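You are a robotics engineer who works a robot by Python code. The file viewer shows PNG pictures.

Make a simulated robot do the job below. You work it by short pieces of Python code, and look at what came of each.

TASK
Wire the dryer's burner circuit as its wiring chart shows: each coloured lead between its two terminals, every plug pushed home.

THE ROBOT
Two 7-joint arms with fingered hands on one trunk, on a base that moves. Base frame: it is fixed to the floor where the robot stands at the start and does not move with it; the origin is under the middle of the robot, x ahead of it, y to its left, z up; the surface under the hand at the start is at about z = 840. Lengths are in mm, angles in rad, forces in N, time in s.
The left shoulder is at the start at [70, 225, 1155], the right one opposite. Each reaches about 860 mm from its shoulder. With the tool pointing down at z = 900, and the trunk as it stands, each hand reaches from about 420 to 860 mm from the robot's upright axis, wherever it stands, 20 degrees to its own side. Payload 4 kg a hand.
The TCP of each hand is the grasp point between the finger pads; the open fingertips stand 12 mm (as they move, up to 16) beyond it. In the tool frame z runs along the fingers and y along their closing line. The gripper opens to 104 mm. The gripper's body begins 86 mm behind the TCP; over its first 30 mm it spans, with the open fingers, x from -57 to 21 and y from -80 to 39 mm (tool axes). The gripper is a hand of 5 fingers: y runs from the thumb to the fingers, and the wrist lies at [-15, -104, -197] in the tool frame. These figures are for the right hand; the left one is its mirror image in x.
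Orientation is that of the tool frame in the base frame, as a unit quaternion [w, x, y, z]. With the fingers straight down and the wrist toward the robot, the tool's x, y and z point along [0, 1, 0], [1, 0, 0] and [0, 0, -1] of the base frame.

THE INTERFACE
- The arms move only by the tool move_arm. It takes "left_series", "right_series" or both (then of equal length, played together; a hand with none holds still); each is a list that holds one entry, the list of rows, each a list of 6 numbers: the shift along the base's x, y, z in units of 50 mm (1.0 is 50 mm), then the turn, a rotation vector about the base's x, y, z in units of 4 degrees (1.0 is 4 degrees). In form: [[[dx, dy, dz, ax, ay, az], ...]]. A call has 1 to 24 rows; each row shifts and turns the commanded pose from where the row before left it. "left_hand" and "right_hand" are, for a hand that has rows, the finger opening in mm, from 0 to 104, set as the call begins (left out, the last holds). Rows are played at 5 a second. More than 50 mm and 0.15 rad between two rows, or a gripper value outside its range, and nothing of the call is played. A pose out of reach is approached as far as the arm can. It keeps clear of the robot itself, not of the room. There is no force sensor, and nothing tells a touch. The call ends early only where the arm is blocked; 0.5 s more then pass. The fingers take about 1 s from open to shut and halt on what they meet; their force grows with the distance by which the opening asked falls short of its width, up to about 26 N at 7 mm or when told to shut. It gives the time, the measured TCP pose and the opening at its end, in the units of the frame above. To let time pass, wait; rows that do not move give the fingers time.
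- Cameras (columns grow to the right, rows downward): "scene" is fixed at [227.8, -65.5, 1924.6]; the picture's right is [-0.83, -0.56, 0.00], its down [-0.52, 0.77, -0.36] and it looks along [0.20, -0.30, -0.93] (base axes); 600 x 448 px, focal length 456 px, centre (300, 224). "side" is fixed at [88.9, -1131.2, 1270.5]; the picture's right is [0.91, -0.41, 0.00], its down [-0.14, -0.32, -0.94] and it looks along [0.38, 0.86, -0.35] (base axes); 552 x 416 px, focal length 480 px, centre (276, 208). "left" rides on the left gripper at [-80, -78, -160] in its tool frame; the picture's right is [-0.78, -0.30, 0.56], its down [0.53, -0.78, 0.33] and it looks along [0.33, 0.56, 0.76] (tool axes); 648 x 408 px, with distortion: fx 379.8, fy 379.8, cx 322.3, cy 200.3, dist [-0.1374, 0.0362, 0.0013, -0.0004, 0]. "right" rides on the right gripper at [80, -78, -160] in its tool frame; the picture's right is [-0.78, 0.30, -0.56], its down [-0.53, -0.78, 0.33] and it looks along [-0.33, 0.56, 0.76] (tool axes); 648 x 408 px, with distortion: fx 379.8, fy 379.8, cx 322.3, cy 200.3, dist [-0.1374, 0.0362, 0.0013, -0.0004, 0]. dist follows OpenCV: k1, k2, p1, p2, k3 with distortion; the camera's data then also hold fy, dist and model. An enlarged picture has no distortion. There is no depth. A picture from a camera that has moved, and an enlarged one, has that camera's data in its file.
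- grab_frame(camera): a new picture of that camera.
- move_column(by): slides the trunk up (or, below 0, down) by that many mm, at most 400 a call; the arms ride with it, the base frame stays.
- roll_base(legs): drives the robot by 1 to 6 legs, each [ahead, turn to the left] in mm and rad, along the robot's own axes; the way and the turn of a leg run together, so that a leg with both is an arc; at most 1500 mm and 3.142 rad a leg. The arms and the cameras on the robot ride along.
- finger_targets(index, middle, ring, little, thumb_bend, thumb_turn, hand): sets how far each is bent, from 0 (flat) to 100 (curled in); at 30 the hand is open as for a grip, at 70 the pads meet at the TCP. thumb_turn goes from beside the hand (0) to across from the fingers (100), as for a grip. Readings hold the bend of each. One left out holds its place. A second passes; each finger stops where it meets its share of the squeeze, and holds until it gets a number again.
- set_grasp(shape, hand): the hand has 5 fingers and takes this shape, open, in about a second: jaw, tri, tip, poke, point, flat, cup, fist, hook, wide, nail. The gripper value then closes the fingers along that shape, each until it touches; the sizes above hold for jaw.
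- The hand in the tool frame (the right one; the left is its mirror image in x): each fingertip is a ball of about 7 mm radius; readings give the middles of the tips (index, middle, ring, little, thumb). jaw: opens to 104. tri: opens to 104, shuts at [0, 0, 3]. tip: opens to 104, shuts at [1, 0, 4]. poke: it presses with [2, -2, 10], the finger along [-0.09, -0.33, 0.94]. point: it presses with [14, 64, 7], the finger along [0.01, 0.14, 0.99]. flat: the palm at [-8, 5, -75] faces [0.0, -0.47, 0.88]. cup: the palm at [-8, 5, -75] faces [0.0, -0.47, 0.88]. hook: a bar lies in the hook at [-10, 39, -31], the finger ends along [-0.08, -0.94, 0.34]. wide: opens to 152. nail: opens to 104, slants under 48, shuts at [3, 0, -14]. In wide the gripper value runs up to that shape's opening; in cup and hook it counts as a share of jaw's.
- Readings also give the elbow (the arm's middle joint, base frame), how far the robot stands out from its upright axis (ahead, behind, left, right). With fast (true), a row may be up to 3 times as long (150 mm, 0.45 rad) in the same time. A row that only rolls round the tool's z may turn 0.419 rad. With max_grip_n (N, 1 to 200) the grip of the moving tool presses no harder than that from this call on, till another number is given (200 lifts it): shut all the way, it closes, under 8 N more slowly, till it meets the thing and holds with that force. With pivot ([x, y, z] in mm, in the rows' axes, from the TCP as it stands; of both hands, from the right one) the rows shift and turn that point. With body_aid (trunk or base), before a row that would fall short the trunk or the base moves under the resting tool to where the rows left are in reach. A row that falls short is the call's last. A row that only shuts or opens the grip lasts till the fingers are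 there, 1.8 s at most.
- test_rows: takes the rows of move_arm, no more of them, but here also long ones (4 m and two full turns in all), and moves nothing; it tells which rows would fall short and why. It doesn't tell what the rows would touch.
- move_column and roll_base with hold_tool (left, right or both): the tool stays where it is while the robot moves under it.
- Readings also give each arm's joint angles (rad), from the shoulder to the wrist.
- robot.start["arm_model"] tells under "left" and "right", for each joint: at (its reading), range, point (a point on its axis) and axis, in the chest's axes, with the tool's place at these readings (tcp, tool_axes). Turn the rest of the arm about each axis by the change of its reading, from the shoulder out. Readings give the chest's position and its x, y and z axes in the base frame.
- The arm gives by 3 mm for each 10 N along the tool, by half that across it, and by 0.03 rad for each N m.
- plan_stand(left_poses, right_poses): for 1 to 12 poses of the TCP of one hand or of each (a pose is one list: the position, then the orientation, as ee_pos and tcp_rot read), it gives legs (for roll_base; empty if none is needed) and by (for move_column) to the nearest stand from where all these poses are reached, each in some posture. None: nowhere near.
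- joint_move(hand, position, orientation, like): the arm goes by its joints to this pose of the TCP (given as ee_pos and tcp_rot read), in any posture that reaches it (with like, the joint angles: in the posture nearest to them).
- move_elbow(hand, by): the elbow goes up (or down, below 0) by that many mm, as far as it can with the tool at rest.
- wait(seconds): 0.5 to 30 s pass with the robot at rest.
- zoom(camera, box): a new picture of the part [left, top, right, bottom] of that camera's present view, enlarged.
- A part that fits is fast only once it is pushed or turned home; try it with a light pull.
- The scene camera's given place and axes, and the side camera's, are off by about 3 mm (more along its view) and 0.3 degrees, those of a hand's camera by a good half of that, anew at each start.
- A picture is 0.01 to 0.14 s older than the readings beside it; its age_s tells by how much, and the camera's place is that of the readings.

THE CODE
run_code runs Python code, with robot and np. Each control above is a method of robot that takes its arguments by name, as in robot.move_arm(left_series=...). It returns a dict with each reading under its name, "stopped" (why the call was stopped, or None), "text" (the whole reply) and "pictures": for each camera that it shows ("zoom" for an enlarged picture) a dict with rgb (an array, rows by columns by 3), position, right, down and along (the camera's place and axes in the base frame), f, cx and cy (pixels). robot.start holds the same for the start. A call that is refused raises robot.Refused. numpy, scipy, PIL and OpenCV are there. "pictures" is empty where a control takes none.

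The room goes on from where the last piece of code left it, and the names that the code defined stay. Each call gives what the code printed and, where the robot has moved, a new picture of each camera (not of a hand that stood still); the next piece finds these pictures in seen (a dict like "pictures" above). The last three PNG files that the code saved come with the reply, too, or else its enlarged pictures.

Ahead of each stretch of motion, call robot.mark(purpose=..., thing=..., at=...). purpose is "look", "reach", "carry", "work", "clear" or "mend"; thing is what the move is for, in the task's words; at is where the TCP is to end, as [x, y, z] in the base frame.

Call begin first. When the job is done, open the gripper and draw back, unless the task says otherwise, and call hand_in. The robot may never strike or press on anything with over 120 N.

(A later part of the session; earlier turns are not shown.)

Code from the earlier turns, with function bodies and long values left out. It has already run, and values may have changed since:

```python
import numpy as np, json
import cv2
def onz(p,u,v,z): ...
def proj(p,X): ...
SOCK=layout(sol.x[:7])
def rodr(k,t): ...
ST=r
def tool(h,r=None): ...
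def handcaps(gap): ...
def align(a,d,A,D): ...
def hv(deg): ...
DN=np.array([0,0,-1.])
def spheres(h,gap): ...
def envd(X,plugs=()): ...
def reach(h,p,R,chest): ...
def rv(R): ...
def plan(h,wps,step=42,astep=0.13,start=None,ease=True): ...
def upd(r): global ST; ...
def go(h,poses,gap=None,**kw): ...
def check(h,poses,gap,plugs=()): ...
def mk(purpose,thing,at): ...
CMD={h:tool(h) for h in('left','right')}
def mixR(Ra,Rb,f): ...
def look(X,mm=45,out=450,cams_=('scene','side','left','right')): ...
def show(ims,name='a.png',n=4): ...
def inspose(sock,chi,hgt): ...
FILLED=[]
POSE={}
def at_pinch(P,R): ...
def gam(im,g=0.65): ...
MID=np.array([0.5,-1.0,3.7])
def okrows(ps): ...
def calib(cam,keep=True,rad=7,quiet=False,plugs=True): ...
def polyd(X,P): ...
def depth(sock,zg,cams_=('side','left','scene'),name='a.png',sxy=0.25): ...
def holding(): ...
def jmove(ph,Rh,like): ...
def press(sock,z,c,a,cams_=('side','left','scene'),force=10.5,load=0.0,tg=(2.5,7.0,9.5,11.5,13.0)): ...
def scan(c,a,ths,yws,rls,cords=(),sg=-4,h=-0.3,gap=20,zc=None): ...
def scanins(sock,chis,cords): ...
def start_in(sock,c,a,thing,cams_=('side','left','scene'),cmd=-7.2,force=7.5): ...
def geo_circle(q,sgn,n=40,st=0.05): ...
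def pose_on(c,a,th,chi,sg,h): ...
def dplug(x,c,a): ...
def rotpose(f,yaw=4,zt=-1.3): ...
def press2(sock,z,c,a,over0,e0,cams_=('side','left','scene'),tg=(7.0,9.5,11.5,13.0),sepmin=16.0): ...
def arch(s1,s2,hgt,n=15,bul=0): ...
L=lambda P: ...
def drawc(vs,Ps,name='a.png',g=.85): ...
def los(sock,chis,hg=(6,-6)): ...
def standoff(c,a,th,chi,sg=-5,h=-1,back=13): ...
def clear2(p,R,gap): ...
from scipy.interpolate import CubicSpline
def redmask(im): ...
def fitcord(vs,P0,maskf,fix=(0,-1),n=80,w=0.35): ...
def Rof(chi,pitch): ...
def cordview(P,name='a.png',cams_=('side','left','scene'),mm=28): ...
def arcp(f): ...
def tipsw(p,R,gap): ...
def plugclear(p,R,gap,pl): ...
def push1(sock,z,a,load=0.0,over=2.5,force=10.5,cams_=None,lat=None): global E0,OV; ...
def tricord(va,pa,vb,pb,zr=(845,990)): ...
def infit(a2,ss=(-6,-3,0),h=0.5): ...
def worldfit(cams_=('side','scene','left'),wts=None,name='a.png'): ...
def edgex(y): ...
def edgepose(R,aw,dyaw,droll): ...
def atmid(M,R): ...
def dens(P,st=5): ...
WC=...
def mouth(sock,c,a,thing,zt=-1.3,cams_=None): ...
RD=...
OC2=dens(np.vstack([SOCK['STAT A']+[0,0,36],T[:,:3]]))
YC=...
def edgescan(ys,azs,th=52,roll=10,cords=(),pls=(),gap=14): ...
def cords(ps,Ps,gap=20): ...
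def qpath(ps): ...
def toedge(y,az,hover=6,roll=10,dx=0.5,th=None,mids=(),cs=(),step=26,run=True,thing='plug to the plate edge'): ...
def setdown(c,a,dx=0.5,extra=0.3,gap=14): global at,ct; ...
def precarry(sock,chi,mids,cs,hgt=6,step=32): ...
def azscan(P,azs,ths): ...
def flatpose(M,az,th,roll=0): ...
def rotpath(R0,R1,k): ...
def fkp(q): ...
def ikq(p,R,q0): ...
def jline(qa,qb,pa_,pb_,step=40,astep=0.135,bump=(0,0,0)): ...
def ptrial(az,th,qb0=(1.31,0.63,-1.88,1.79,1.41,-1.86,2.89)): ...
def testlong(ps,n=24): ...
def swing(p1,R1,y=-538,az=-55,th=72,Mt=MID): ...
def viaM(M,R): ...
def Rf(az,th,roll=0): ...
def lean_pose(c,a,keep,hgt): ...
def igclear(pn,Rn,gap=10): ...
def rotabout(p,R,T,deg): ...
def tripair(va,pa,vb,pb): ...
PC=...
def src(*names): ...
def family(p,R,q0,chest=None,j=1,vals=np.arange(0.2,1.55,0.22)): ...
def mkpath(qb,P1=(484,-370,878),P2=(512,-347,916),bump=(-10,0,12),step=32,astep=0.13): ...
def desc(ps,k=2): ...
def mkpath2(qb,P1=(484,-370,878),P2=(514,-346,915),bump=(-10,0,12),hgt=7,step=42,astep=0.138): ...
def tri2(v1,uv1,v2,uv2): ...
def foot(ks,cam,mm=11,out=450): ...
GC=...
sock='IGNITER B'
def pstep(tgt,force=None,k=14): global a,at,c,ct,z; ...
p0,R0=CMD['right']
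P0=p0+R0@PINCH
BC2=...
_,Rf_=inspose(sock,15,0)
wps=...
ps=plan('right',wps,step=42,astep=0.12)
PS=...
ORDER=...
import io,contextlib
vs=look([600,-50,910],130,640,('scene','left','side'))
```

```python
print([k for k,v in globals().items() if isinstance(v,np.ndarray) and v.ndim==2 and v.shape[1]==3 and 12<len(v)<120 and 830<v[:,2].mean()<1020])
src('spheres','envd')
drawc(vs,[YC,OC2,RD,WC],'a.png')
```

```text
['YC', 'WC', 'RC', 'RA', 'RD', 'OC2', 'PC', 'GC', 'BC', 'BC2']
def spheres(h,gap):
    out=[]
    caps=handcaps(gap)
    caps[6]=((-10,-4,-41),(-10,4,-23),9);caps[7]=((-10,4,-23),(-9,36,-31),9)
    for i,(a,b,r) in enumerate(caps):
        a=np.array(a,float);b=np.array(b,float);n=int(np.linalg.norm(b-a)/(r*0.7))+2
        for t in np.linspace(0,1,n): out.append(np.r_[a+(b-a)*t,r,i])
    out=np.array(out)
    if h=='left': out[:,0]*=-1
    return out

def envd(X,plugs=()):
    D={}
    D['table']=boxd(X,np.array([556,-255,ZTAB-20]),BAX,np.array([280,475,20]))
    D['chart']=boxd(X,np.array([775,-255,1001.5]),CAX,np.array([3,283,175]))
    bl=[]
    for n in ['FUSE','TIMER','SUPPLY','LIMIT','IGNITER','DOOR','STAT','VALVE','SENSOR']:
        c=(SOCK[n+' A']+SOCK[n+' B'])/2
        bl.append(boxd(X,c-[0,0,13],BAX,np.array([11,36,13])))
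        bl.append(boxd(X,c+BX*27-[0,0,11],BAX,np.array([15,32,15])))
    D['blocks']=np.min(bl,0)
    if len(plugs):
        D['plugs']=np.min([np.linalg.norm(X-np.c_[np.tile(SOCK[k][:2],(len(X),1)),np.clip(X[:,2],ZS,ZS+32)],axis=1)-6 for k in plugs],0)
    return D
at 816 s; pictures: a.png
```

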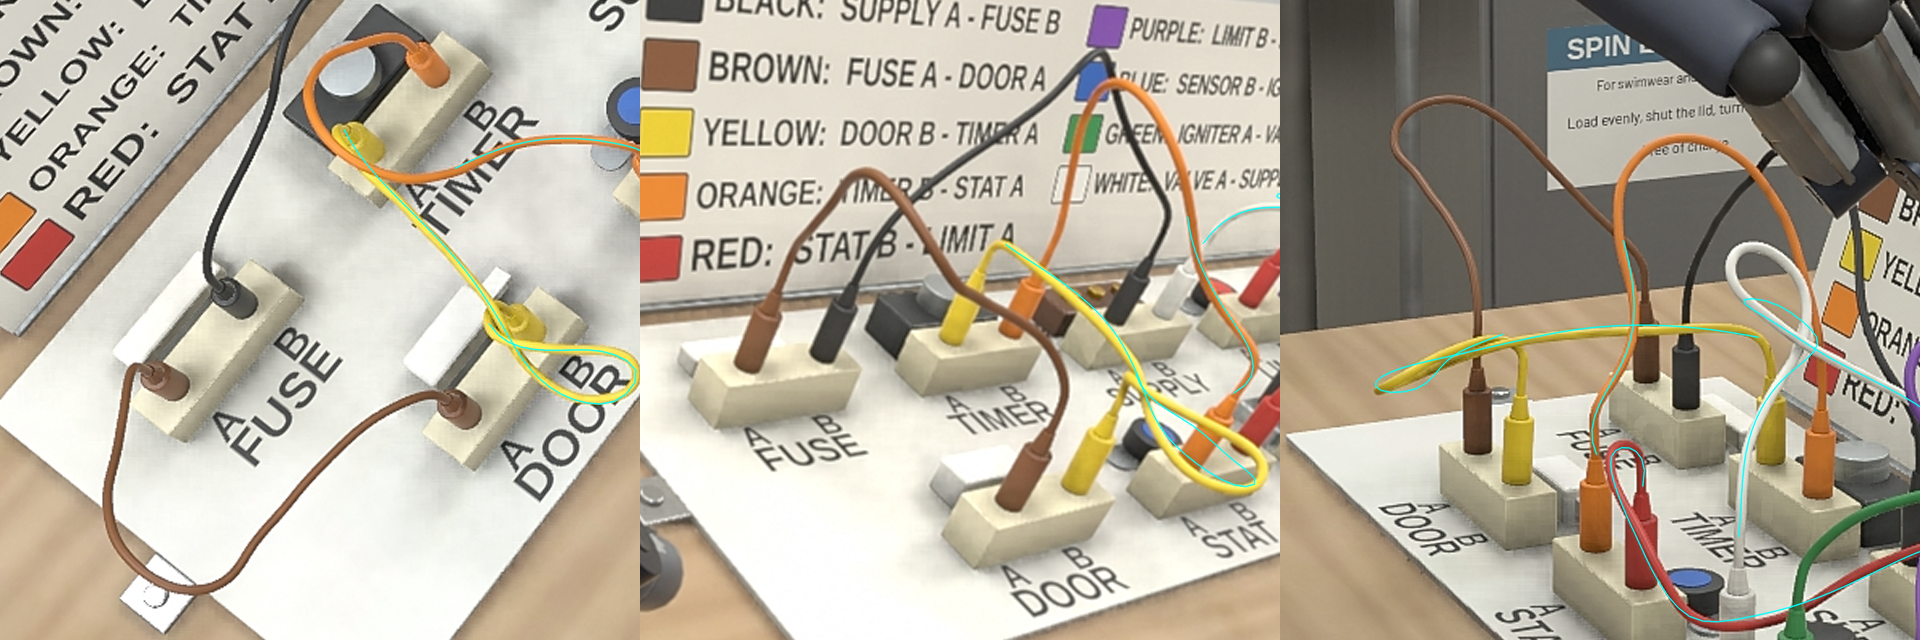

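```python
L=lambda P,o=640:[(x-o,y) for x,y in P]
To=tricord(vs[0],[(415,42),(375,38),(325,62),(309,100),(325,145)],vs[1],L([(1040,275),(1058,230),(1072,150),(1090,100),(1115,83),(1150,110)]),zr=(895,1040))
To2=tricord(vs[0],[(365,172),(420,177),(470,163),(530,141),(590,140)],vs[1],L([(1090,100),(1115,83),(1150,110),(1180,170),(1195,240),(1215,290),(1245,335),(1255,365),(1235,398)]),zr=(895,1040))
Tk=tricord(vs[0],[(210,250),(235,185),(265,125),(280,50),(300,5)],vs[1],L([(853,285),(880,230),(940,180),(1020,125),(1070,75),(1100,52)]),zr=(895,1040))
Tn=tricord(vs[0],[(122,420),(108,500),(125,560),(190,590),(240,570),(290,500),(350,440),(410,400)],vs[2],L([(1647,300),(1640,255),(1590,200),(1520,130),(1450,99),(1400,120),(1405,160),(1450,220),(1476,290),(1478,360)],1280),zr=(895,1040))
for T in(To,To2,Tk,Tn): print(T.round(0).astype(int).tolist())
top=lambda k:[SOCK[k]+[0,0,35]]
OC=dens(top('TIMER B')+list(To[:,:3])+list(To2[:,:3])+top('STAT A')); KC=dens(top('FUSE B')+list(Tk[:,:3])+[(660,-190,960),(645,-228,925)]+top('SUPPLY A')); NC=dens(top('FUSE A')+list(Tn[:,:3])+top('DOOR A'))
print(len(OC)*5,len(KC)*5,len(NC)*5,YC.round(0)[::5].astype(int).tolist()); drawc(vs,[OC,KC,NC],'a.png')
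```

```text
[[645, -157, 900, 0], [625, -142, 982, 0], [631, -124, 990, 0], [632, -111, 976, 0], [607, -100, 998, 0]]
[[592, -101, 992, 0], [579, -111, 977, 1], [574, -127, 960, 0], [568, -148, 940, 0], [553, -162, 927, 0]]
[[655, -47, 905, 0], [645, -71, 949, 0], [632, -94, 992, 0], [650, -119, 986, 0], [653, -136, 990, 4]]
[[623, 18, 946, 0], [596, 39, 976, 1], [575, 50, 983, 1], [561, 49, 950, 0], [544, 32, 968, 5], [538, 2, 991, 0], [550, -23, 945, 0], [537, -47, 956, 0]]
315 310 375 [[542, -85, 921], [519, -90, 916], [498, -103, 910], [488, -89, 910], [510, -79, 912], [534, -85, 916], [557, -94, 922], [581, -100, 924], [606, -104, 921], [630, -109, 917]]
at 816 s; pictures: a.png
```

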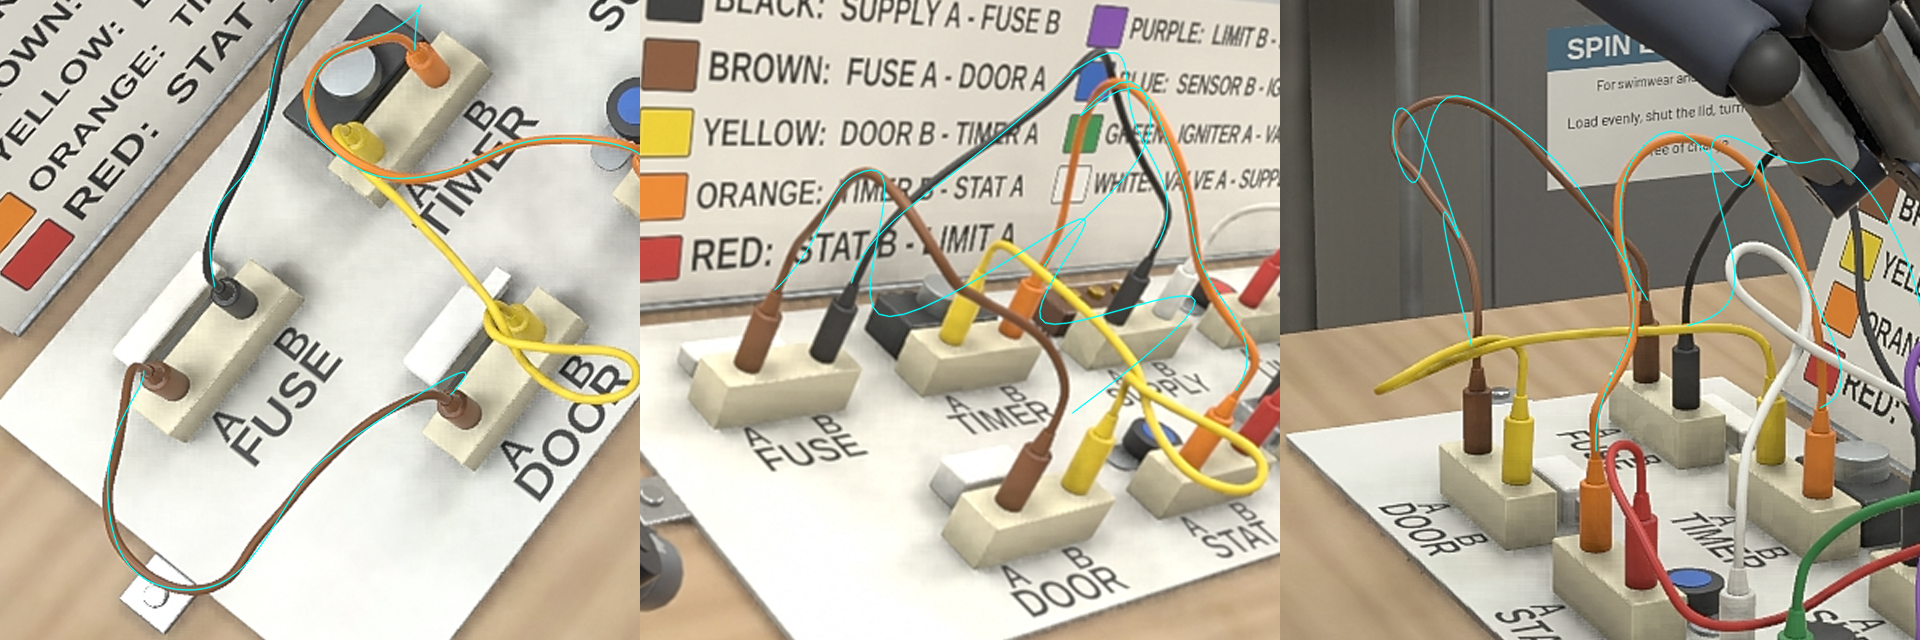

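```python
def tri3(pa,pl,psd,zr=(895,1040)):
    def cv_(pb): pb=np.array(pb,float); t=np.r_[0,np.cumsum(np.linalg.norm(np.diff(pb,axis=0),axis=1))]; return CubicSpline(t,pb)(np.linspace(0,t[-1],400))
    B1,B2=cv_(L(pl)),cv_(L(psd,1280)); out=[]
    for u,v in pa:
        X=np.array([onz(vs[0],u,v,z) for z in np.arange(*zr,0.5)])
        d=np.linalg.norm(proj(vs[1],X)[:,None]-B1[None],axis=2).min(1)+np.linalg.norm(proj(vs[2],X)[:,None]-B2[None],axis=2).min(1); i=d.argmin(); out.append(np.r_[X[i],d[i]])
    return np.array(out)
To=tri3([(375,38),(325,62),(309,100),(325,145),(365,172),(420,177),(470,163),(530,141),(590,140)],[(1040,275),(1058,230),(1072,150),(1090,100),(1115,83),(1150,110),(1180,170),(1195,240),(1215,290),(1245,335),(1255,365),(1235,398)],[(1822,410),(1818,340),(1800,260),(1770,190),(1720,148),(1675,139),(1630,165),(1618,220),(1632,290),(1630,350),(1600,410),(1595,455)])
Tk=tri3([(210,250),(235,185),(265,125),(280,50),(300,5)],[(853,285),(880,230),(940,180),(1020,125),(1070,75),(1100,52)],[(1686,335),(1690,270),(1720,210),(1760,165),(1800,135),(1835,150),(1856,215),(1868,310)])
Tn=tri3([(122,420),(108,500),(125,560),(190,590),(240,570),(290,500),(350,440),(410,400)],[(777,288),(800,240),(830,200),(860,174),(900,205),(940,262),(990,297),(1040,325),(1062,370),(1050,425)],[(1647,300),(1640,255),(1590,200),(1520,130),(1450,99),(1400,120),(1405,160),(1450,220),(1476,290),(1478,360)])
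for T in(To,Tk,Tn): print(T.round(0).astype(int).tolist())
OC=dens(top('TIMER B')+list(To[:,:3])+top('STAT A')); KC=dens(top('FUSE B')+list(Tk[:,:3])+[(640,-165,1000),(636,-200,960),(640,-228,925)]+top('SUPPLY A')); NC=dens(top('FUSE A')+list(Tn[:,:3])+top('DOOR A'))
YC2=dens(top('DOOR B')+list(YC[::3])+[(641,-112,910)])
print(len(OC)*5,len(KC)*5,len(NC)*5); drawc(vs,[OC,KC,NC,YC2],'a.png')
```

```text
[[646, -147, 933, 4], [642, -126, 965, 3], [626, -110, 990, 3], [608, -100, 996, 4], [592, -101, 990, 3], [579, -111, 978, 3], [574, -127, 960, 2], [568, -148, 940, 2], [553, -162, 927, 6]]
[[644, -47, 932, 5], [642, -71, 956, 5], [641, -95, 973, 2], [646, -118, 994, 5], [667, -138, 960, 11]]
[[623, 18, 946, 5], [596, 39, 975, 1], [575, 50, 983, 1], [552, 46, 975, 2], [545, 32, 967, 5], [550, 5, 955, 4], [550, -23, 944, 1], [548, -46, 924, 1]]
280 360 290
at 816 s; pictures: a.png
```

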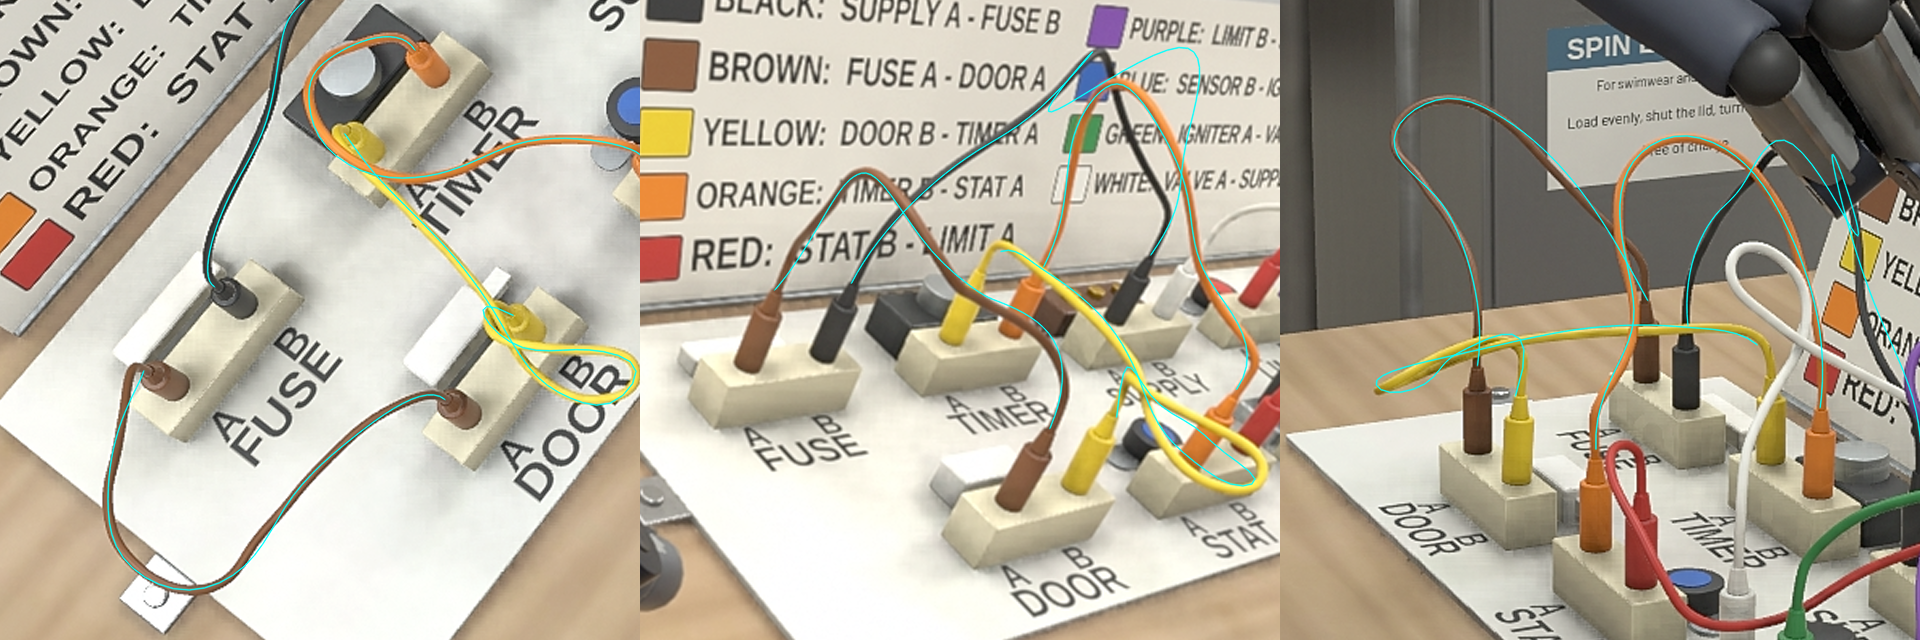

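```python
KC=dens(top('FUSE B')+list(Tk[:4,:3])+[(652,-142,998),(652,-177,975),(646,-212,940)]+top('SUPPLY A'))
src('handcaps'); ch=np.array(ST['chest position']); S=SOCK['TIMER A']; OTH=[k for k in FILLED if k!='TIMER A']
CO={'yel':YC2[:-3],'org':OC,'blk':KC,'brn':NC,'wht':WC,'red':RD}
def allclear(Sp,p,R):
    X=p+Sp[:,:3]@R.T; o={k:(polyd(X,P)-Sp[:,3]-2) for k,P in CO.items()}
    for k,d in envd(X,OTH).items(): o[k]=d-Sp[:,3]
    return {k:(round(float(d.min())),int(Sp[d.argmin(),4])) for k,d in o.items()}
res=[]
for h in('right','left'):
    Sp=spheres(h,17); sx=1 if h=='right' else -1
    for th in(-45,-30,-15,0,15,30,45,58):
        a_t=np.array([-np.sin(np.radians(th))*sx,0,np.cos(np.radians(th))]); d_t=np.array([np.cos(np.radians(th))*sx,0,np.sin(np.radians(th))])
        for chi in range(-180,180,10):
            R=align(a_t,d_t,DN,hv(chi)); p=S+[0,0,18]-R@(MID*[sx,1,1]); o=allclear(Sp,p,R); res.append((min(v[0] for v in o.values()),h,th,chi,o,p,R))
res.sort(key=lambda r:-r[0])
for r in res[:14]:
    b=reach(r[1],r[5],r[6],ch); print(r[:4],None if b is None else round(b[0],2),{k:v for k,v in r[4].items() if v[0]<8})
```

```text
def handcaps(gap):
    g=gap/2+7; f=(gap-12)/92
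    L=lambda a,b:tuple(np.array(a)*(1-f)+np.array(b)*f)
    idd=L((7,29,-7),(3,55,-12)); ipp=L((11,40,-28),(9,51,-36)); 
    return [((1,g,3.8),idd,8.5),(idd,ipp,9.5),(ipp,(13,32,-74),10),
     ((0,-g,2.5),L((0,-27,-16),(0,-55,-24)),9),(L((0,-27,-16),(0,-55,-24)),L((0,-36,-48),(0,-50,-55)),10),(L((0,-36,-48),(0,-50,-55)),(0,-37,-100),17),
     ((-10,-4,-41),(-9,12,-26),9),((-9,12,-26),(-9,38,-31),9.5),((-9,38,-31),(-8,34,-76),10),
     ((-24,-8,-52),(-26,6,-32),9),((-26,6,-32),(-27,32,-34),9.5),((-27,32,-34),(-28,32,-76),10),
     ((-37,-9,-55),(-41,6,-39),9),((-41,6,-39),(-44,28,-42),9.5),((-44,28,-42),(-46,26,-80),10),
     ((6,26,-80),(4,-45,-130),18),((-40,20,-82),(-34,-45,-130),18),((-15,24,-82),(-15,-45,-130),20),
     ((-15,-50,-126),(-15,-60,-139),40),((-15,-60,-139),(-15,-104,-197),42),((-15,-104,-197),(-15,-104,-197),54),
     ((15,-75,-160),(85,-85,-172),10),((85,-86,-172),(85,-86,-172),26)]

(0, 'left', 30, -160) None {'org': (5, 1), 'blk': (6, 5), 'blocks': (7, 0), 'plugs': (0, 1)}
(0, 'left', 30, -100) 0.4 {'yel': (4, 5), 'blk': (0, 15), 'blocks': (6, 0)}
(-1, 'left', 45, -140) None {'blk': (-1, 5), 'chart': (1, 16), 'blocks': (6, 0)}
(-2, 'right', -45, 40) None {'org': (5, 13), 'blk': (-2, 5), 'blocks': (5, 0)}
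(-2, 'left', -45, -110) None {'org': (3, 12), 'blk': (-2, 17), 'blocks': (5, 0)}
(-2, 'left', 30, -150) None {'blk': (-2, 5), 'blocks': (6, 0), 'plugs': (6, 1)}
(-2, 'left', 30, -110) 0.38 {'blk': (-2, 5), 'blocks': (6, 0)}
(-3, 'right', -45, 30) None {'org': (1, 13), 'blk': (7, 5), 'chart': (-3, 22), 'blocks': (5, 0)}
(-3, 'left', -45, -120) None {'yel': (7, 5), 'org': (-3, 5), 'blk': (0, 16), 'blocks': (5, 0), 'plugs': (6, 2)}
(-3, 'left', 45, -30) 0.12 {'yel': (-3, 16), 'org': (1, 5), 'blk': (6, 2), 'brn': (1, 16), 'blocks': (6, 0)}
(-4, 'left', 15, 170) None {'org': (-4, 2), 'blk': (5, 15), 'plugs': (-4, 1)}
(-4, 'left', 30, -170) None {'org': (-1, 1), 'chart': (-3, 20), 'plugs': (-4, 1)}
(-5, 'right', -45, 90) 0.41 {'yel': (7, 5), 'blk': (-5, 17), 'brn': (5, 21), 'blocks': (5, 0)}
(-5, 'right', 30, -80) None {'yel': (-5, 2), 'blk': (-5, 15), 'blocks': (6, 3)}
at 816 s; pictures: none, as the robot has not moved
```

```python
from scipy.spatial import cKDTree
TR={k:cKDTree(dens(P,2)) for k,P in CO.items()}
def allclear(Sp,p,R,skip=(0,3)):
    X=p+Sp[:,:3]@R.T; o={k:(t.query(X)[0]-Sp[:,3]-2) for k,t in TR.items()}
    for k,d in envd(X,OTH).items(): o[k]=np.where(np.isin(Sp[:,4],skip),99,d-Sp[:,3]) if k=='blocks' else d-Sp[:,3]
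    return {k:(round(float(d.min()),1),int(Sp[d.argmin(),4])) for k,d in o.items()}
def pinchpose(h,th,chi,sk,zz=19):
    sx=1 if h=='right' else -1; t=np.radians(th); s=np.radians(sk)
    a_t=np.array([-np.sin(t)*sx*np.cos(s),np.sin(s),np.cos(t)*np.cos(s)]); d_t=np.array([np.cos(t)*sx,0,np.sin(t)])
    R=align(a_t,d_t,DN,hv(chi)); return S+[0,0,zz]-R@(MID*[sx,1,1]),R
Sp=spheres('left',17); res=[]
for th in range(20,61,5):
    for chi in range(-125,5,5):
        for sk in(-12,-6,0,6,12):
            p,R=pinchpose('left',th,chi,sk); o=allclear(Sp,p,R); res.append((min(v[0] for v in o.values()),th,chi,sk,o,p,R))
res.sort(key=lambda r:-r[0])
for r in res[:10]:
    b=reach('left',r[5],r[6],ch); print(r[:4],None if b is None else round(b[0],2),{k:v for k,v in r[4].items() if v[0]<10})
def mkS(caps,h):
    out=[]
    for i,(a,b,r) in enumerate(caps):
        a=np.array(a,float);b=np.array(b,float);n=int(np.linalg.norm(b-a)/(r*0.7))+2
        for t in np.linspace(0,1,n): out.append(np.r_[a+(b-a)*t,r,i])
    out=np.array(out); out[:,0]*=1 if h=='right' else -1; return out
cp=handcaps(12); cp[0]=((14,63,0),(14,60,-18),8); cp[1]=((14,60,-18),(14,52,-40),9.5); cp[2]=((14,52,-40),(13,34,-74),10)
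cp[3]=((14,10,-38),(14,-10,-44),10); cp[4]=((14,-10,-44),(8,-30,-62),11); cp[5]=((8,-30,-62),(0,-37,-100),17)
for h in('right','left'):
    Sp=mkS(cp,h); sx=1 if h=='right' else -1; tipc=np.array([14*sx,63,0.]); fd=np.array([0.01*sx,0.14,0.99]); fd/=np.linalg.norm(fd); res2=[]
    for az in range(-100,21,12):
        for el in(35,45,55,65,75):
            u=hv(az)*np.cos(np.radians(el))+DN*np.sin(np.radians(el)); R0_=align(fd,np.array([1.,0,0])-fd*fd[0],u,np.cross(u,DN)/np.linalg.norm(np.cross(u,DN)))
            for ro in range(0,360,20):
                R=rodr(u,np.radians(ro))@R0_; p=S+[0,0,31.5]+hv(100)*10-R@tipc; o=allclear(Sp[2:],p,R,()); res2.append((min(v[0] for v in o.values()),az,el,ro,o,p,R))
    res2.sort(key=lambda r:-r[0]); n=0
    for r in res2[:25]:
        b=reach(h,r[5],r[6],ch)
        if b is not None: print(h,r[:4],round(b[0],2),{k:v for k,v in r[4].items() if v[0]<14}); n+=1
        if n>3: break
```

```text
(2.3, 30, -105, 0) 0.39 {'yel': (6.2, 4), 'blk': (2.3, 15)}
(1.4, 40, -40, -12) 0.16 {'yel': (2.1, 5), 'org': (1.4, 15), 'blk': (1.8, 2), 'brn': (6.4, 16)}
(1.2, 35, -100, 0) 0.41 {'yel': (6.9, 4), 'blk': (1.2, 12), 'brn': (3.3, 20), 'plugs': (3.7, 12)}
(0.9, 35, -95, 6) 0.39 {'yel': (3.1, 4), 'blk': (0.9, 12), 'plugs': (3.2, 12)}
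(0.5, 30, -100, 0) 0.4 {'yel': (4.0, 4), 'blk': (0.5, 15), 'plugs': (8.5, 12)}
(0.5, 35, -105, 0) 0.4 {'yel': (9.0, 4), 'blk': (1.6, 5), 'brn': (0.5, 20), 'plugs': (5.5, 12)}
(0.3, 25, -105, 0) 0.38 {'yel': (3.3, 4), 'blk': (0.3, 15)}
(0.2, 25, -110, 0) 0.37 {'yel': (5.4, 4), 'blk': (0.2, 5)}
(0.2, 30, -95, 6) 0.37 {'yel': (0.2, 4), 'blk': (1.7, 12), 'plugs': (7.5, 12)}
(-0.0, 45, -30, 6) 0.14 {'yel': (-0.0, 5), 'org': (1.7, 5), 'blk': (2.7, 2), 'brn': (0.7, 16), 'blocks': (9.2, 13)}
right (3.0, -40, 75, 40) 0.2 {'yel': (4.0, 1), 'blk': (3.0, 2), 'brn': (7.1, 19)}
right (2.7, -88, 35, 260) 0.17 {'yel': (5.8, 7), 'org': (2.9, 12), 'blk': (2.7, 11), 'brn': (12.0, 5)}
right (1.0, -4, 75, 80) 0.18 {'yel': (1.0, 1), 'org': (7.4, 17), 'blk': (5.0, 3)}
right (0.1, -52, 75, 20) 0.2 {'yel': (0.1, 14), 'blk': (2.4, 2), 'brn': (8.0, 19)}
left (3.4, -76, 75, 300) 0.52 {'yel': (5.6, 1), 'blk': (3.4, 11), 'brn': (13.8, 5)}
left (3.1, -88, 55, 260) 0.48 {'yel': (7.7, 3), 'blk': (3.1, 2), 'brn': (6.3, 16)}
left (2.9, -52, 75, 320) 0.51 {'yel': (2.9, 1), 'org': (11.9, 15), 'blk': (11.0, 11)}
left (2.7, -88, 65, 280) 0.52 {'yel': (8.9, 1), 'blk': (2.7, 2), 'brn': (8.7, 18)}
at 816 s; pictures: none, as the robot has not moved
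```

```python
SpL=mkS(cp,'left'); tipc=np.array([-14,63,0.]); fd=np.array([-0.01,0.14,0.99]); fd/=np.linalg.norm(fd)
def fpose(az,el,ro,phi,rad=10,out=0.):
    u=hv(az)*np.cos(np.radians(el))+DN*np.sin(np.radians(el)); R0_=align(fd,np.array([1.,0,0])-fd*fd[0],u,np.cross(u,DN)/np.linalg.norm(np.cross(u,DN)))
    R=rodr(u,np.radians(ro))@R0_; return S+[0,0,31.5]+hv(phi)*rad-u*out-R@tipc,R,u
res=[]
for az in range(-76,-29,6):
  for el in(63,67,71,75,79):
    for ro in range(280,351,10):
      for phi in(85,105):
        w={}
        for out in(-3,25,50,75,100,130):
            p,R,u=fpose(az,el,ro,phi,out=out)
            for k,v in allclear(SpL[2:] if out<10 else SpL,p,R,()).items():
                if k not in w or v[0]<w[k][0]: w[k]=v+(out,)
        res.append((min(v[0]+(5 if k=='yel' else 0) for k,v in w.items()),az,el,ro,phi,w))
res.sort(key=lambda r:-r[0])
for r in res[:6]:
    p,R,u=fpose(*r[1:5]); b=reach('left',p,R,ch); print(r[:5],None if b is None else (round(b[0],2),b[1].round(1).tolist()),{k:v for k,v in r[5].items() if v[0]<16})
print(np.round(ST['left_joint angles'],2),CMD['left'][0],CMD['left'][1].round(2)); p,R,u=fpose(*res[0][1:5]); print(p,R.round(2),p+R@[-80,-78,-160],np.degrees(np.linalg.norm(rv(R@CMD['left'][1].T))))
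```

```text
(5.0, -34, 71, 340, 85) (np.float64(0.53), [0.7, 0.1, -1.1, 1.5, 0.1, -1.1, 0.9]) {'yel': (1.7, 1, -3), 'org': (5.0, 1, 75), 'blk': (5.6, 1, 50), 'brn': (7.2, 5, -3)}
(4.2, -40, 67, 330, 85) (np.float64(0.53), [0.7, 0.1, -1.0, 1.5, 0.1, -1.0, 1.0]) {'yel': (-0.8, 5, -3), 'org': (11.4, 1, 75), 'blk': (6.8, 1, 50), 'brn': (5.8, 16, -3)}
(3.8, -40, 71, 330, 85) (np.float64(0.51), [0.7, 0.1, -1.1, 1.5, 0.1, -1.1, 1.0]) {'yel': (-0.7, 4, -3), 'org': (7.5, 2, 50), 'blk': (3.8, 1, 50), 'brn': (11.3, 5, -3)}
(3.8, -40, 75, 340, 105) (np.float64(0.54), [0.8, 0.1, -1.0, 1.4, 0.3, -1.1, 0.7]) {'yel': (0.3, 1, -3), 'org': (4.5, 2, 50), 'blk': (3.8, 0, 75), 'brn': (5.6, 5, -3)}
(3.8, -34, 71, 340, 105) (np.float64(0.53), [0.7, 0.1, -1.1, 1.5, 0.1, -1.1, 0.9]) {'yel': (-1.0, 1, -3), 'org': (3.8, 1, 75), 'blk': (8.6, 1, 50), 'brn': (7.3, 5, -3)}
(3.4, -46, 71, 330, 105) (np.float64(0.55), [0.7, 0.1, -1.0, 1.5, 0.2, -1.1, 0.8]) {'yel': (0.9, 1, -3), 'org': (10.2, 1, 75), 'blk': (5.1, 1, 50), 'brn': (3.4, 5, -3)}
[-0.21  0.58  0.31  2.    1.62 -1.27  0.04] [398.8 233.6 979.1] [[ 0.22  0.96 -0.15]
 [ 0.55 -0.25 -0.79]
 [-0.8   0.09 -0.59]]
[589.05 -76.44 882.48] [[ 0.25  0.96  0.14]
 [ 0.96 -0.24 -0.14]
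 [-0.1   0.17 -0.98]] [ 471.67 -112.47 1034.16] 48.08457767024012
at 816 s; pictures: none, as the robot has not moved
```

```python
print(tipc,fd,S,SpL.shape)
print(SpL[SpL[:,4]==0].round(1))
print(ST['text'][:1800])
v=look(S+[0,0,30],110,800,('side','scene'))
show([gam(p['rgb'],.8) for p in v],'a.png',n=2)
show(foot(['TIMER A','TIMER B','DOOR B','STAT A'],'side',13,400),'b.png',n=4)
```

```text
[-14.  63.   0.] [-0.01  0.14  0.99] [ 644.89 -114.69  863.14] (130, 5)
[[-14.   63.    0.    8.    0. ]
 [-14.   62.2  -4.5   8.    0. ]
 [-14.   61.5  -9.    8.    0. ]
 [-14.   60.8 -13.5   8.    0. ]
 [-14.   60.  -18.    8.    0. ]]
time_s: 815.5
left_ee_pos: [399.4, 235.0, 979.9]
left_tcp_rot: [0.306, 0.718, 0.529, -0.334]
left_finger_gap: 103.7
left_shape: jaw
left_bend: [30.0, 30.0, 30.0, 30.0, 30.0, 97.0]
left_fingertips: [[-6.0, 57.8, 3.1], [10.6, 58.7, 4.7], [28.5, 60.0, -0.2], [43.5, 57.3, -19.2], [0.2, -59.9, 2.2]]
left_joint angles: [-0.208, 0.579, 0.312, 1.997, 1.62, -1.269, 0.042]
left_elbow: [31.7, 413.5, 992.7]
right_ee_pos: [457.4, -559.8, 1114.2]
right_tcp_rot: [-0.046, 0.931, 0.124, 0.342]
right_finger_gap: 98.8
right_shape: tip
right_bend: [30.0, 93.0, 95.0, 96.0, 34.0, 97.0]
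right_fingertips: [[-0.1, 59.5, 2.2], [-9.4, -3.8, -47.5], [-25.0, -7.4, -54.8], [-37.4, -8.3, -61.9], [-0.1, -59.0, 2.1]]
right_joint angles: [-0.401, 1.018, 0.784, 2.107, 0.679, -1.346, 1.597]
right_elbow: [18.3, -510.0, 1110.8]
right joints allow a turn about the tool's z of: [1.745, -1.047]
trunk travel left (down, up): [-758.0, 182.0]
robot x, y, heading: [4.5, -2.2, -0.0]
stands out: [483.0, 270.0, 485.0, 625.0]
chest position: [0.4, 0.1, 1263.7]
chest axes: [[1.0, -0.0001, -0.0001], [0.0001, 1.0, 0.0], [0.0001, 0.0, 1.0]]
at 816 s; pictures: a.png, b.png
```

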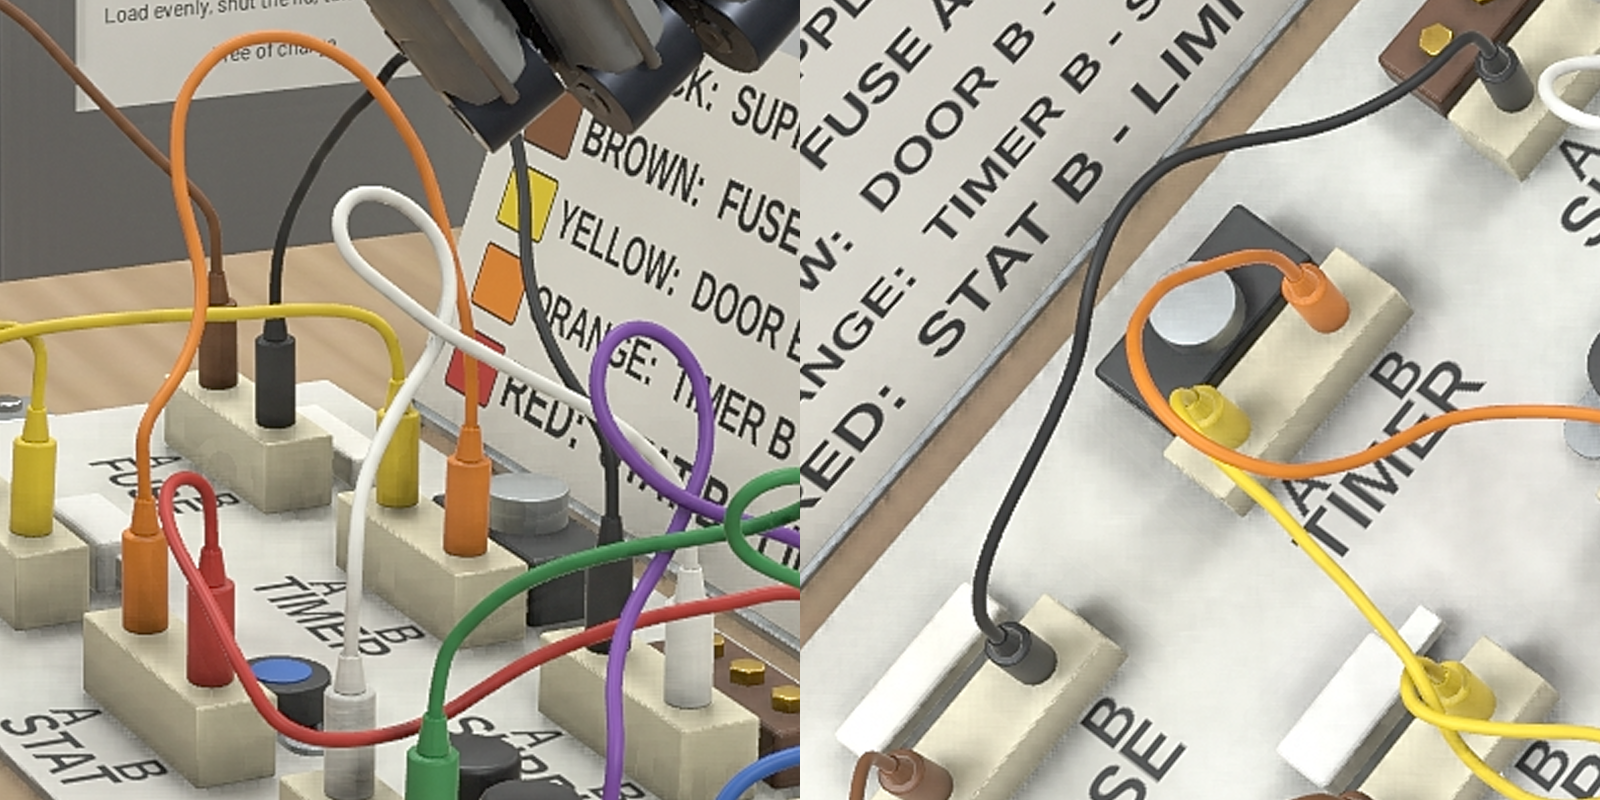

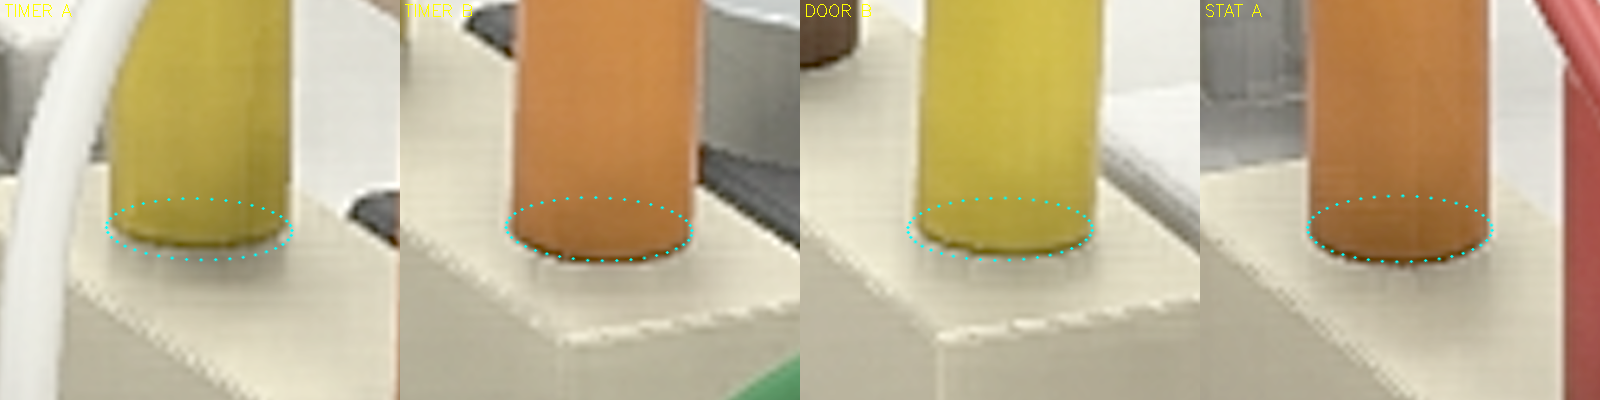

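```python
print(CMD['left'][0], tool('left')[0])
for prm in [(-40,67,330,85),(-34,71,340,85),(-37,69,335,85)]:
    p,R,u=fpose(*prm)
    print(prm,p.round(1),u.round(2))
    for out in (0,20,50,90,130):
        p,R,u=fpose(*prm,out=out); print('  ',out,p.round(0),allclear(SpL,p,R))
for k,c in CO.items() if isinstance(CO,dict) else enumerate(CO):
    c=np.array(c); print(k,c.shape,c[c[:,2].argmax()].round(0))
print(np.unique(SpL[:,4],return_counts=True))
for g in np.unique(SpL[:,4]):
    X=SpL[SpL[:,4]==g]; print(g,X[:,:4].min(0).round(0),X[:,:4].max(0).round(0))
```

```text
[398.8 233.6 979.1] [399.4 235.  979.9]
(-40, 67, 330, 85) [587.8 -81.1 879.1] [ 0.3  -0.25 -0.92]
   0 [588. -81. 879.] {'yel': (0.7, 4), 'org': (18.8, 15), 'blk': (16.3, 11), 'brn': (7.0, 5), 'wht': (122.1, 2), 'red': (119.0, 4), 'table': (49.9, 0), 'chart': (81.7, 0), 'blocks': (29.7, 7), 'plugs': (19.4, 5)}
   20 [582. -76. 897.] {'yel': (5.6, 0), 'org': (13.8, 15), 'blk': (12.7, 2), 'brn': (10.6, 12), 'wht': (122.9, 1), 'red': (126.1, 4), 'table': (68.3, 0), 'chart': (93.3, 0), 'blocks': (46.8, 7), 'plugs': (33.6, 6)}
   50 [573. -69. 925.] {'yel': (17.6, 0), 'org': (11.6, 2), 'blk': (6.8, 1), 'brn': (13.6, 12), 'wht': (124.8, 1), 'red': (139.8, 3), 'table': (95.9, 0), 'chart': (110.6, 0), 'blocks': (74.2, 7), 'plugs': (51.7, 7)}
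   90 [561. -58. 962.] {'yel': (51.4, 0), 'org': (11.7, 1), 'blk': (14.9, 0), 'brn': (33.4, 13), 'wht': (131.4, 0), 'red': (156.3, 0), 'table': (132.7, 0), 'chart': (133.7, 0), 'blocks': (99.0, 0), 'plugs': (80.8, 7)}
   130 [549. -48. 999.] {'yel': (87.0, 0), 'org': (23.4, 0), 'blk': (47.0, 0), 'brn': (60.4, 13), 'wht': (147.3, 0), 'red': (176.7, 0), 'table': (169.6, 0), 'chart': (156.8, 0), 'blocks': (99.0, 0), 'plugs': (115.7, 7)}
(-34, 71, 340, 85) [589.1 -76.4 882.5] [ 0.27 -0.18 -0.95]
   0 [589. -76. 882.] {'yel': (1.9, 1), 'org': (13.6, 15), 'blk': (12.0, 11), 'brn': (8.2, 5), 'wht': (119.7, 2), 'red': (121.7, 4), 'table': (49.9, 0), 'chart': (81.7, 0), 'blocks': (34.5, 7), 'plugs': (21.9, 11)}
   20 [584. -73. 901.] {'yel': (5.2, 0), 'org': (7.6, 15), 'blk': (11.5, 2), 'brn': (16.9, 12), 'wht': (119.5, 2), 'red': (127.8, 3), 'table': (68.8, 0), 'chart': (92.8, 0), 'blocks': (51.8, 7), 'plugs': (37.6, 11)}
   50 [576. -67. 930.] {'yel': (17.4, 0), 'org': (5.2, 2), 'blk': (5.6, 1), 'brn': (24.9, 12), 'wht': (120.7, 1), 'red': (139.6, 3), 'table': (97.2, 0), 'chart': (109.5, 0), 'blocks': (79.7, 7), 'plugs': (58.5, 7)}
   90 [565. -60. 968.] {'yel': (52.1, 0), 'org': (5.3, 1), 'blk': (11.5, 0), 'brn': (45.4, 10), 'wht': (126.2, 0), 'red': (153.8, 0), 'table': (135.0, 0), 'chart': (131.7, 0), 'blocks': (99.0, 0), 'plugs': (88.2, 7)}
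   130 [ 554.  -53. 1005.] {'yel': (88.3, 0), 'org': (19.0, 0), 'blk': (42.0, 0), 'brn': (71.8, 13), 'wht': (140.6, 0), 'red': (173.4, 0), 'table': (172.8, 0), 'chart': (154.0, 0), 'blocks': (99.0, 0), 'plugs': (121.1, 0)}
(-37, 69, 335, 85) [588.4 -78.7 880.6] [ 0.29 -0.22 -0.93]
   0 [588. -79. 881.] {'yel': (1.7, 3), 'org': (16.2, 15), 'blk': (14.3, 11), 'brn': (7.5, 5), 'wht': (120.8, 2), 'red': (120.3, 4), 'table': (49.9, 0), 'chart': (81.7, 0), 'blocks': (32.0, 7), 'plugs': (21.3, 5)}
   20 [583. -74. 899.] {'yel': (5.3, 0), 'org': (10.6, 15), 'blk': (12.2, 2), 'brn': (13.3, 12), 'wht': (121.1, 2), 'red': (126.9, 4), 'table': (68.6, 0), 'chart': (93.1, 0), 'blocks': (49.2, 7), 'plugs': (36.2, 4)}
   50 [574. -68. 927.] {'yel': (17.4, 0), 'org': (8.3, 2), 'blk': (6.2, 1), 'brn': (19.2, 12), 'wht': (122.7, 1), 'red': (139.5, 3), 'table': (96.6, 0), 'chart': (110.1, 0), 'blocks': (76.9, 7), 'plugs': (55.0, 7)}
   90 [563. -59. 965.] {'yel': (51.7, 0), 'org': (8.2, 1), 'blk': (13.3, 0), 'brn': (39.8, 13), 'wht': (128.7, 0), 'red': (154.9, 0), 'table': (133.9, 0), 'chart': (132.9, 0), 'blocks': (99.0, 0), 'plugs': (84.4, 7)}
   130 [ 551.  -51. 1002.] {'yel': (87.5, 0), 'org': (20.8, 0), 'blk': (44.5, 0), 'brn': (66.2, 13), 'wht': (143.8, 0), 'red': (174.9, 0), 'table': (171.3, 0), 'chart': (155.6, 0), 'blocks': (99.0, 0), 'plugs': (118.9, 0)}
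yel (50, 3) [577. -99. 924.]
org (56, 3) [ 612. -101.  996.]
blk (59, 3) [ 651. -137.  999.]
brn (58, 3) [576.  50. 983.]
wht (51, 3) [ 573. -223.  968.]
red (55, 3) [ 525. -222.  919.]
(array([ 0.,  1.,  2.,  3.,  4.,  5.,  6.,  7.,  8.,  9., 10., 11., 12., 13., 14., 15., 16., 17., 18., 19., 20., 21., 22.]), array([ 5,  5,  7,  4,  5,  5,  5,  5,  8,  5,  5,  8,  5,  5,  7,  8,  8,  8,  2,  4,  2, 12,  2]))
0.0 [-14.  60. -18.   8.] [-14.  63.   0.   8.]
1.0 [-14.  52. -40.  10.] [-14.  60. -18.  10.]
2.0 [-14.  34. -74.  10.] [-13.  52. -40.  10.]
3.0 [-14. -10. -44.  10.] [-14.  10. -38.  10.]
4.0 [-14. -30. -62.  11.] [ -8. -10. -44.  11.]
5.0 [  -8.  -37. -100.   17.] [ -0. -30. -62.  17.]
6.0 [  9.  -4. -41.   9.] [ 10.  12. -26.   9.]
7.0 [  9.  12. -31.  10.] [  9.  38. -26.  10.]
8.0 [  8.  34. -76.  10.] [  9.  38. -31.  10.]
9.0 [ 24.  -8. -52.   9.] [ 26.   6. -32.   9.]
10.0 [ 26.   6. -34.  10.] [ 27.  32. -32.  10.]
11.0 [ 27.  32. -76.  10.] [ 28.  32. -34.  10.]
12.0 [ 37.  -9. -55.   9.] [ 41.   6. -39.   9.]
13.0 [ 41.   6. -42.  10.] [ 44.  28. -39.  10.]
14.0 [ 44.  26. -80.  10.] [ 46.  28. -42.  10.]
15.0 [  -6.  -45. -130.   18.] [ -4.  26. -80.  18.]
16.0 [  34.  -45. -130.   18.] [ 40.  20. -82.  18.]
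17.0 [  15.  -45. -130.   20.] [ 15.  24. -82.  20.]
18.0 [  15.  -60. -139.   40.] [  15.  -50. -126.   40.]
19.0 [  15. -104. -197.   42.] [  15.  -60. -139.   42.]
20.0 [  15. -104. -197.   54.] [  15. -104. -197.   54.]
21.0 [ -85.  -85. -172.   10.] [ -15.  -75. -160.   10.]
22.0 [ -85.  -86. -172.   26.] [ -85.  -86. -172.   26.]
at 816 s; pictures: none, as the robot has not moved
```

```python
PRM=(-37,69,335,85)
p0,Rp,up=fpose(*PRM)
mk('reach','yellow plug in TIMER A',p0)
r=robot.set_grasp(shape='point',hand='left'); upd(r); POSE.pop('left',None)
print(r['left_fingertips'],r['left_bend'],r['left_ee_pos'],r['left_tcp_rot'])
p,R=tool('left')
vs=look(p+R@np.array([0,10,-50.]),110,640,('side','scene'))
ims=[]
for v in vs:
    im=gam(v['rgb'],.6); X=p+SpL[:,:3]@R.T; U=proj(v,X); d=(X-v['position'])@v['along']
    for uu,rr,dd,g in zip(U,SpL[:,3],d,SpL[:,4]):
        if g<15: cv2.circle(im,(int(uu[0]),int(uu[1])),int(rr*v['f']/dd),(0,255,255),1,cv2.LINE_AA)
    ims.append(im)
ims.append(cv2.resize(gam(robot.grab_frame(camera='left')['pictures']['left']['rgb'],.7),(640,403)))
ims[-1]=np.pad(ims[-1],((0,237),(0,0),(0,0)))
show(ims,'a.png',n=3)
```

```text
[[-13.9, 65.6, -2.3], [10.8, -7.6, -52.3], [25.1, -9.7, -57.7], [36.5, -11.9, -60.0], [-18.7, 32.7, -26.4]] [27.0, 97.0, 97.0, 95.0, 96.0, 58.0] [399.3, 235.1, 980.0] [0.306, 0.718, 0.529, -0.334]
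at 817 s; pictures: scene, left, side, a.png
```

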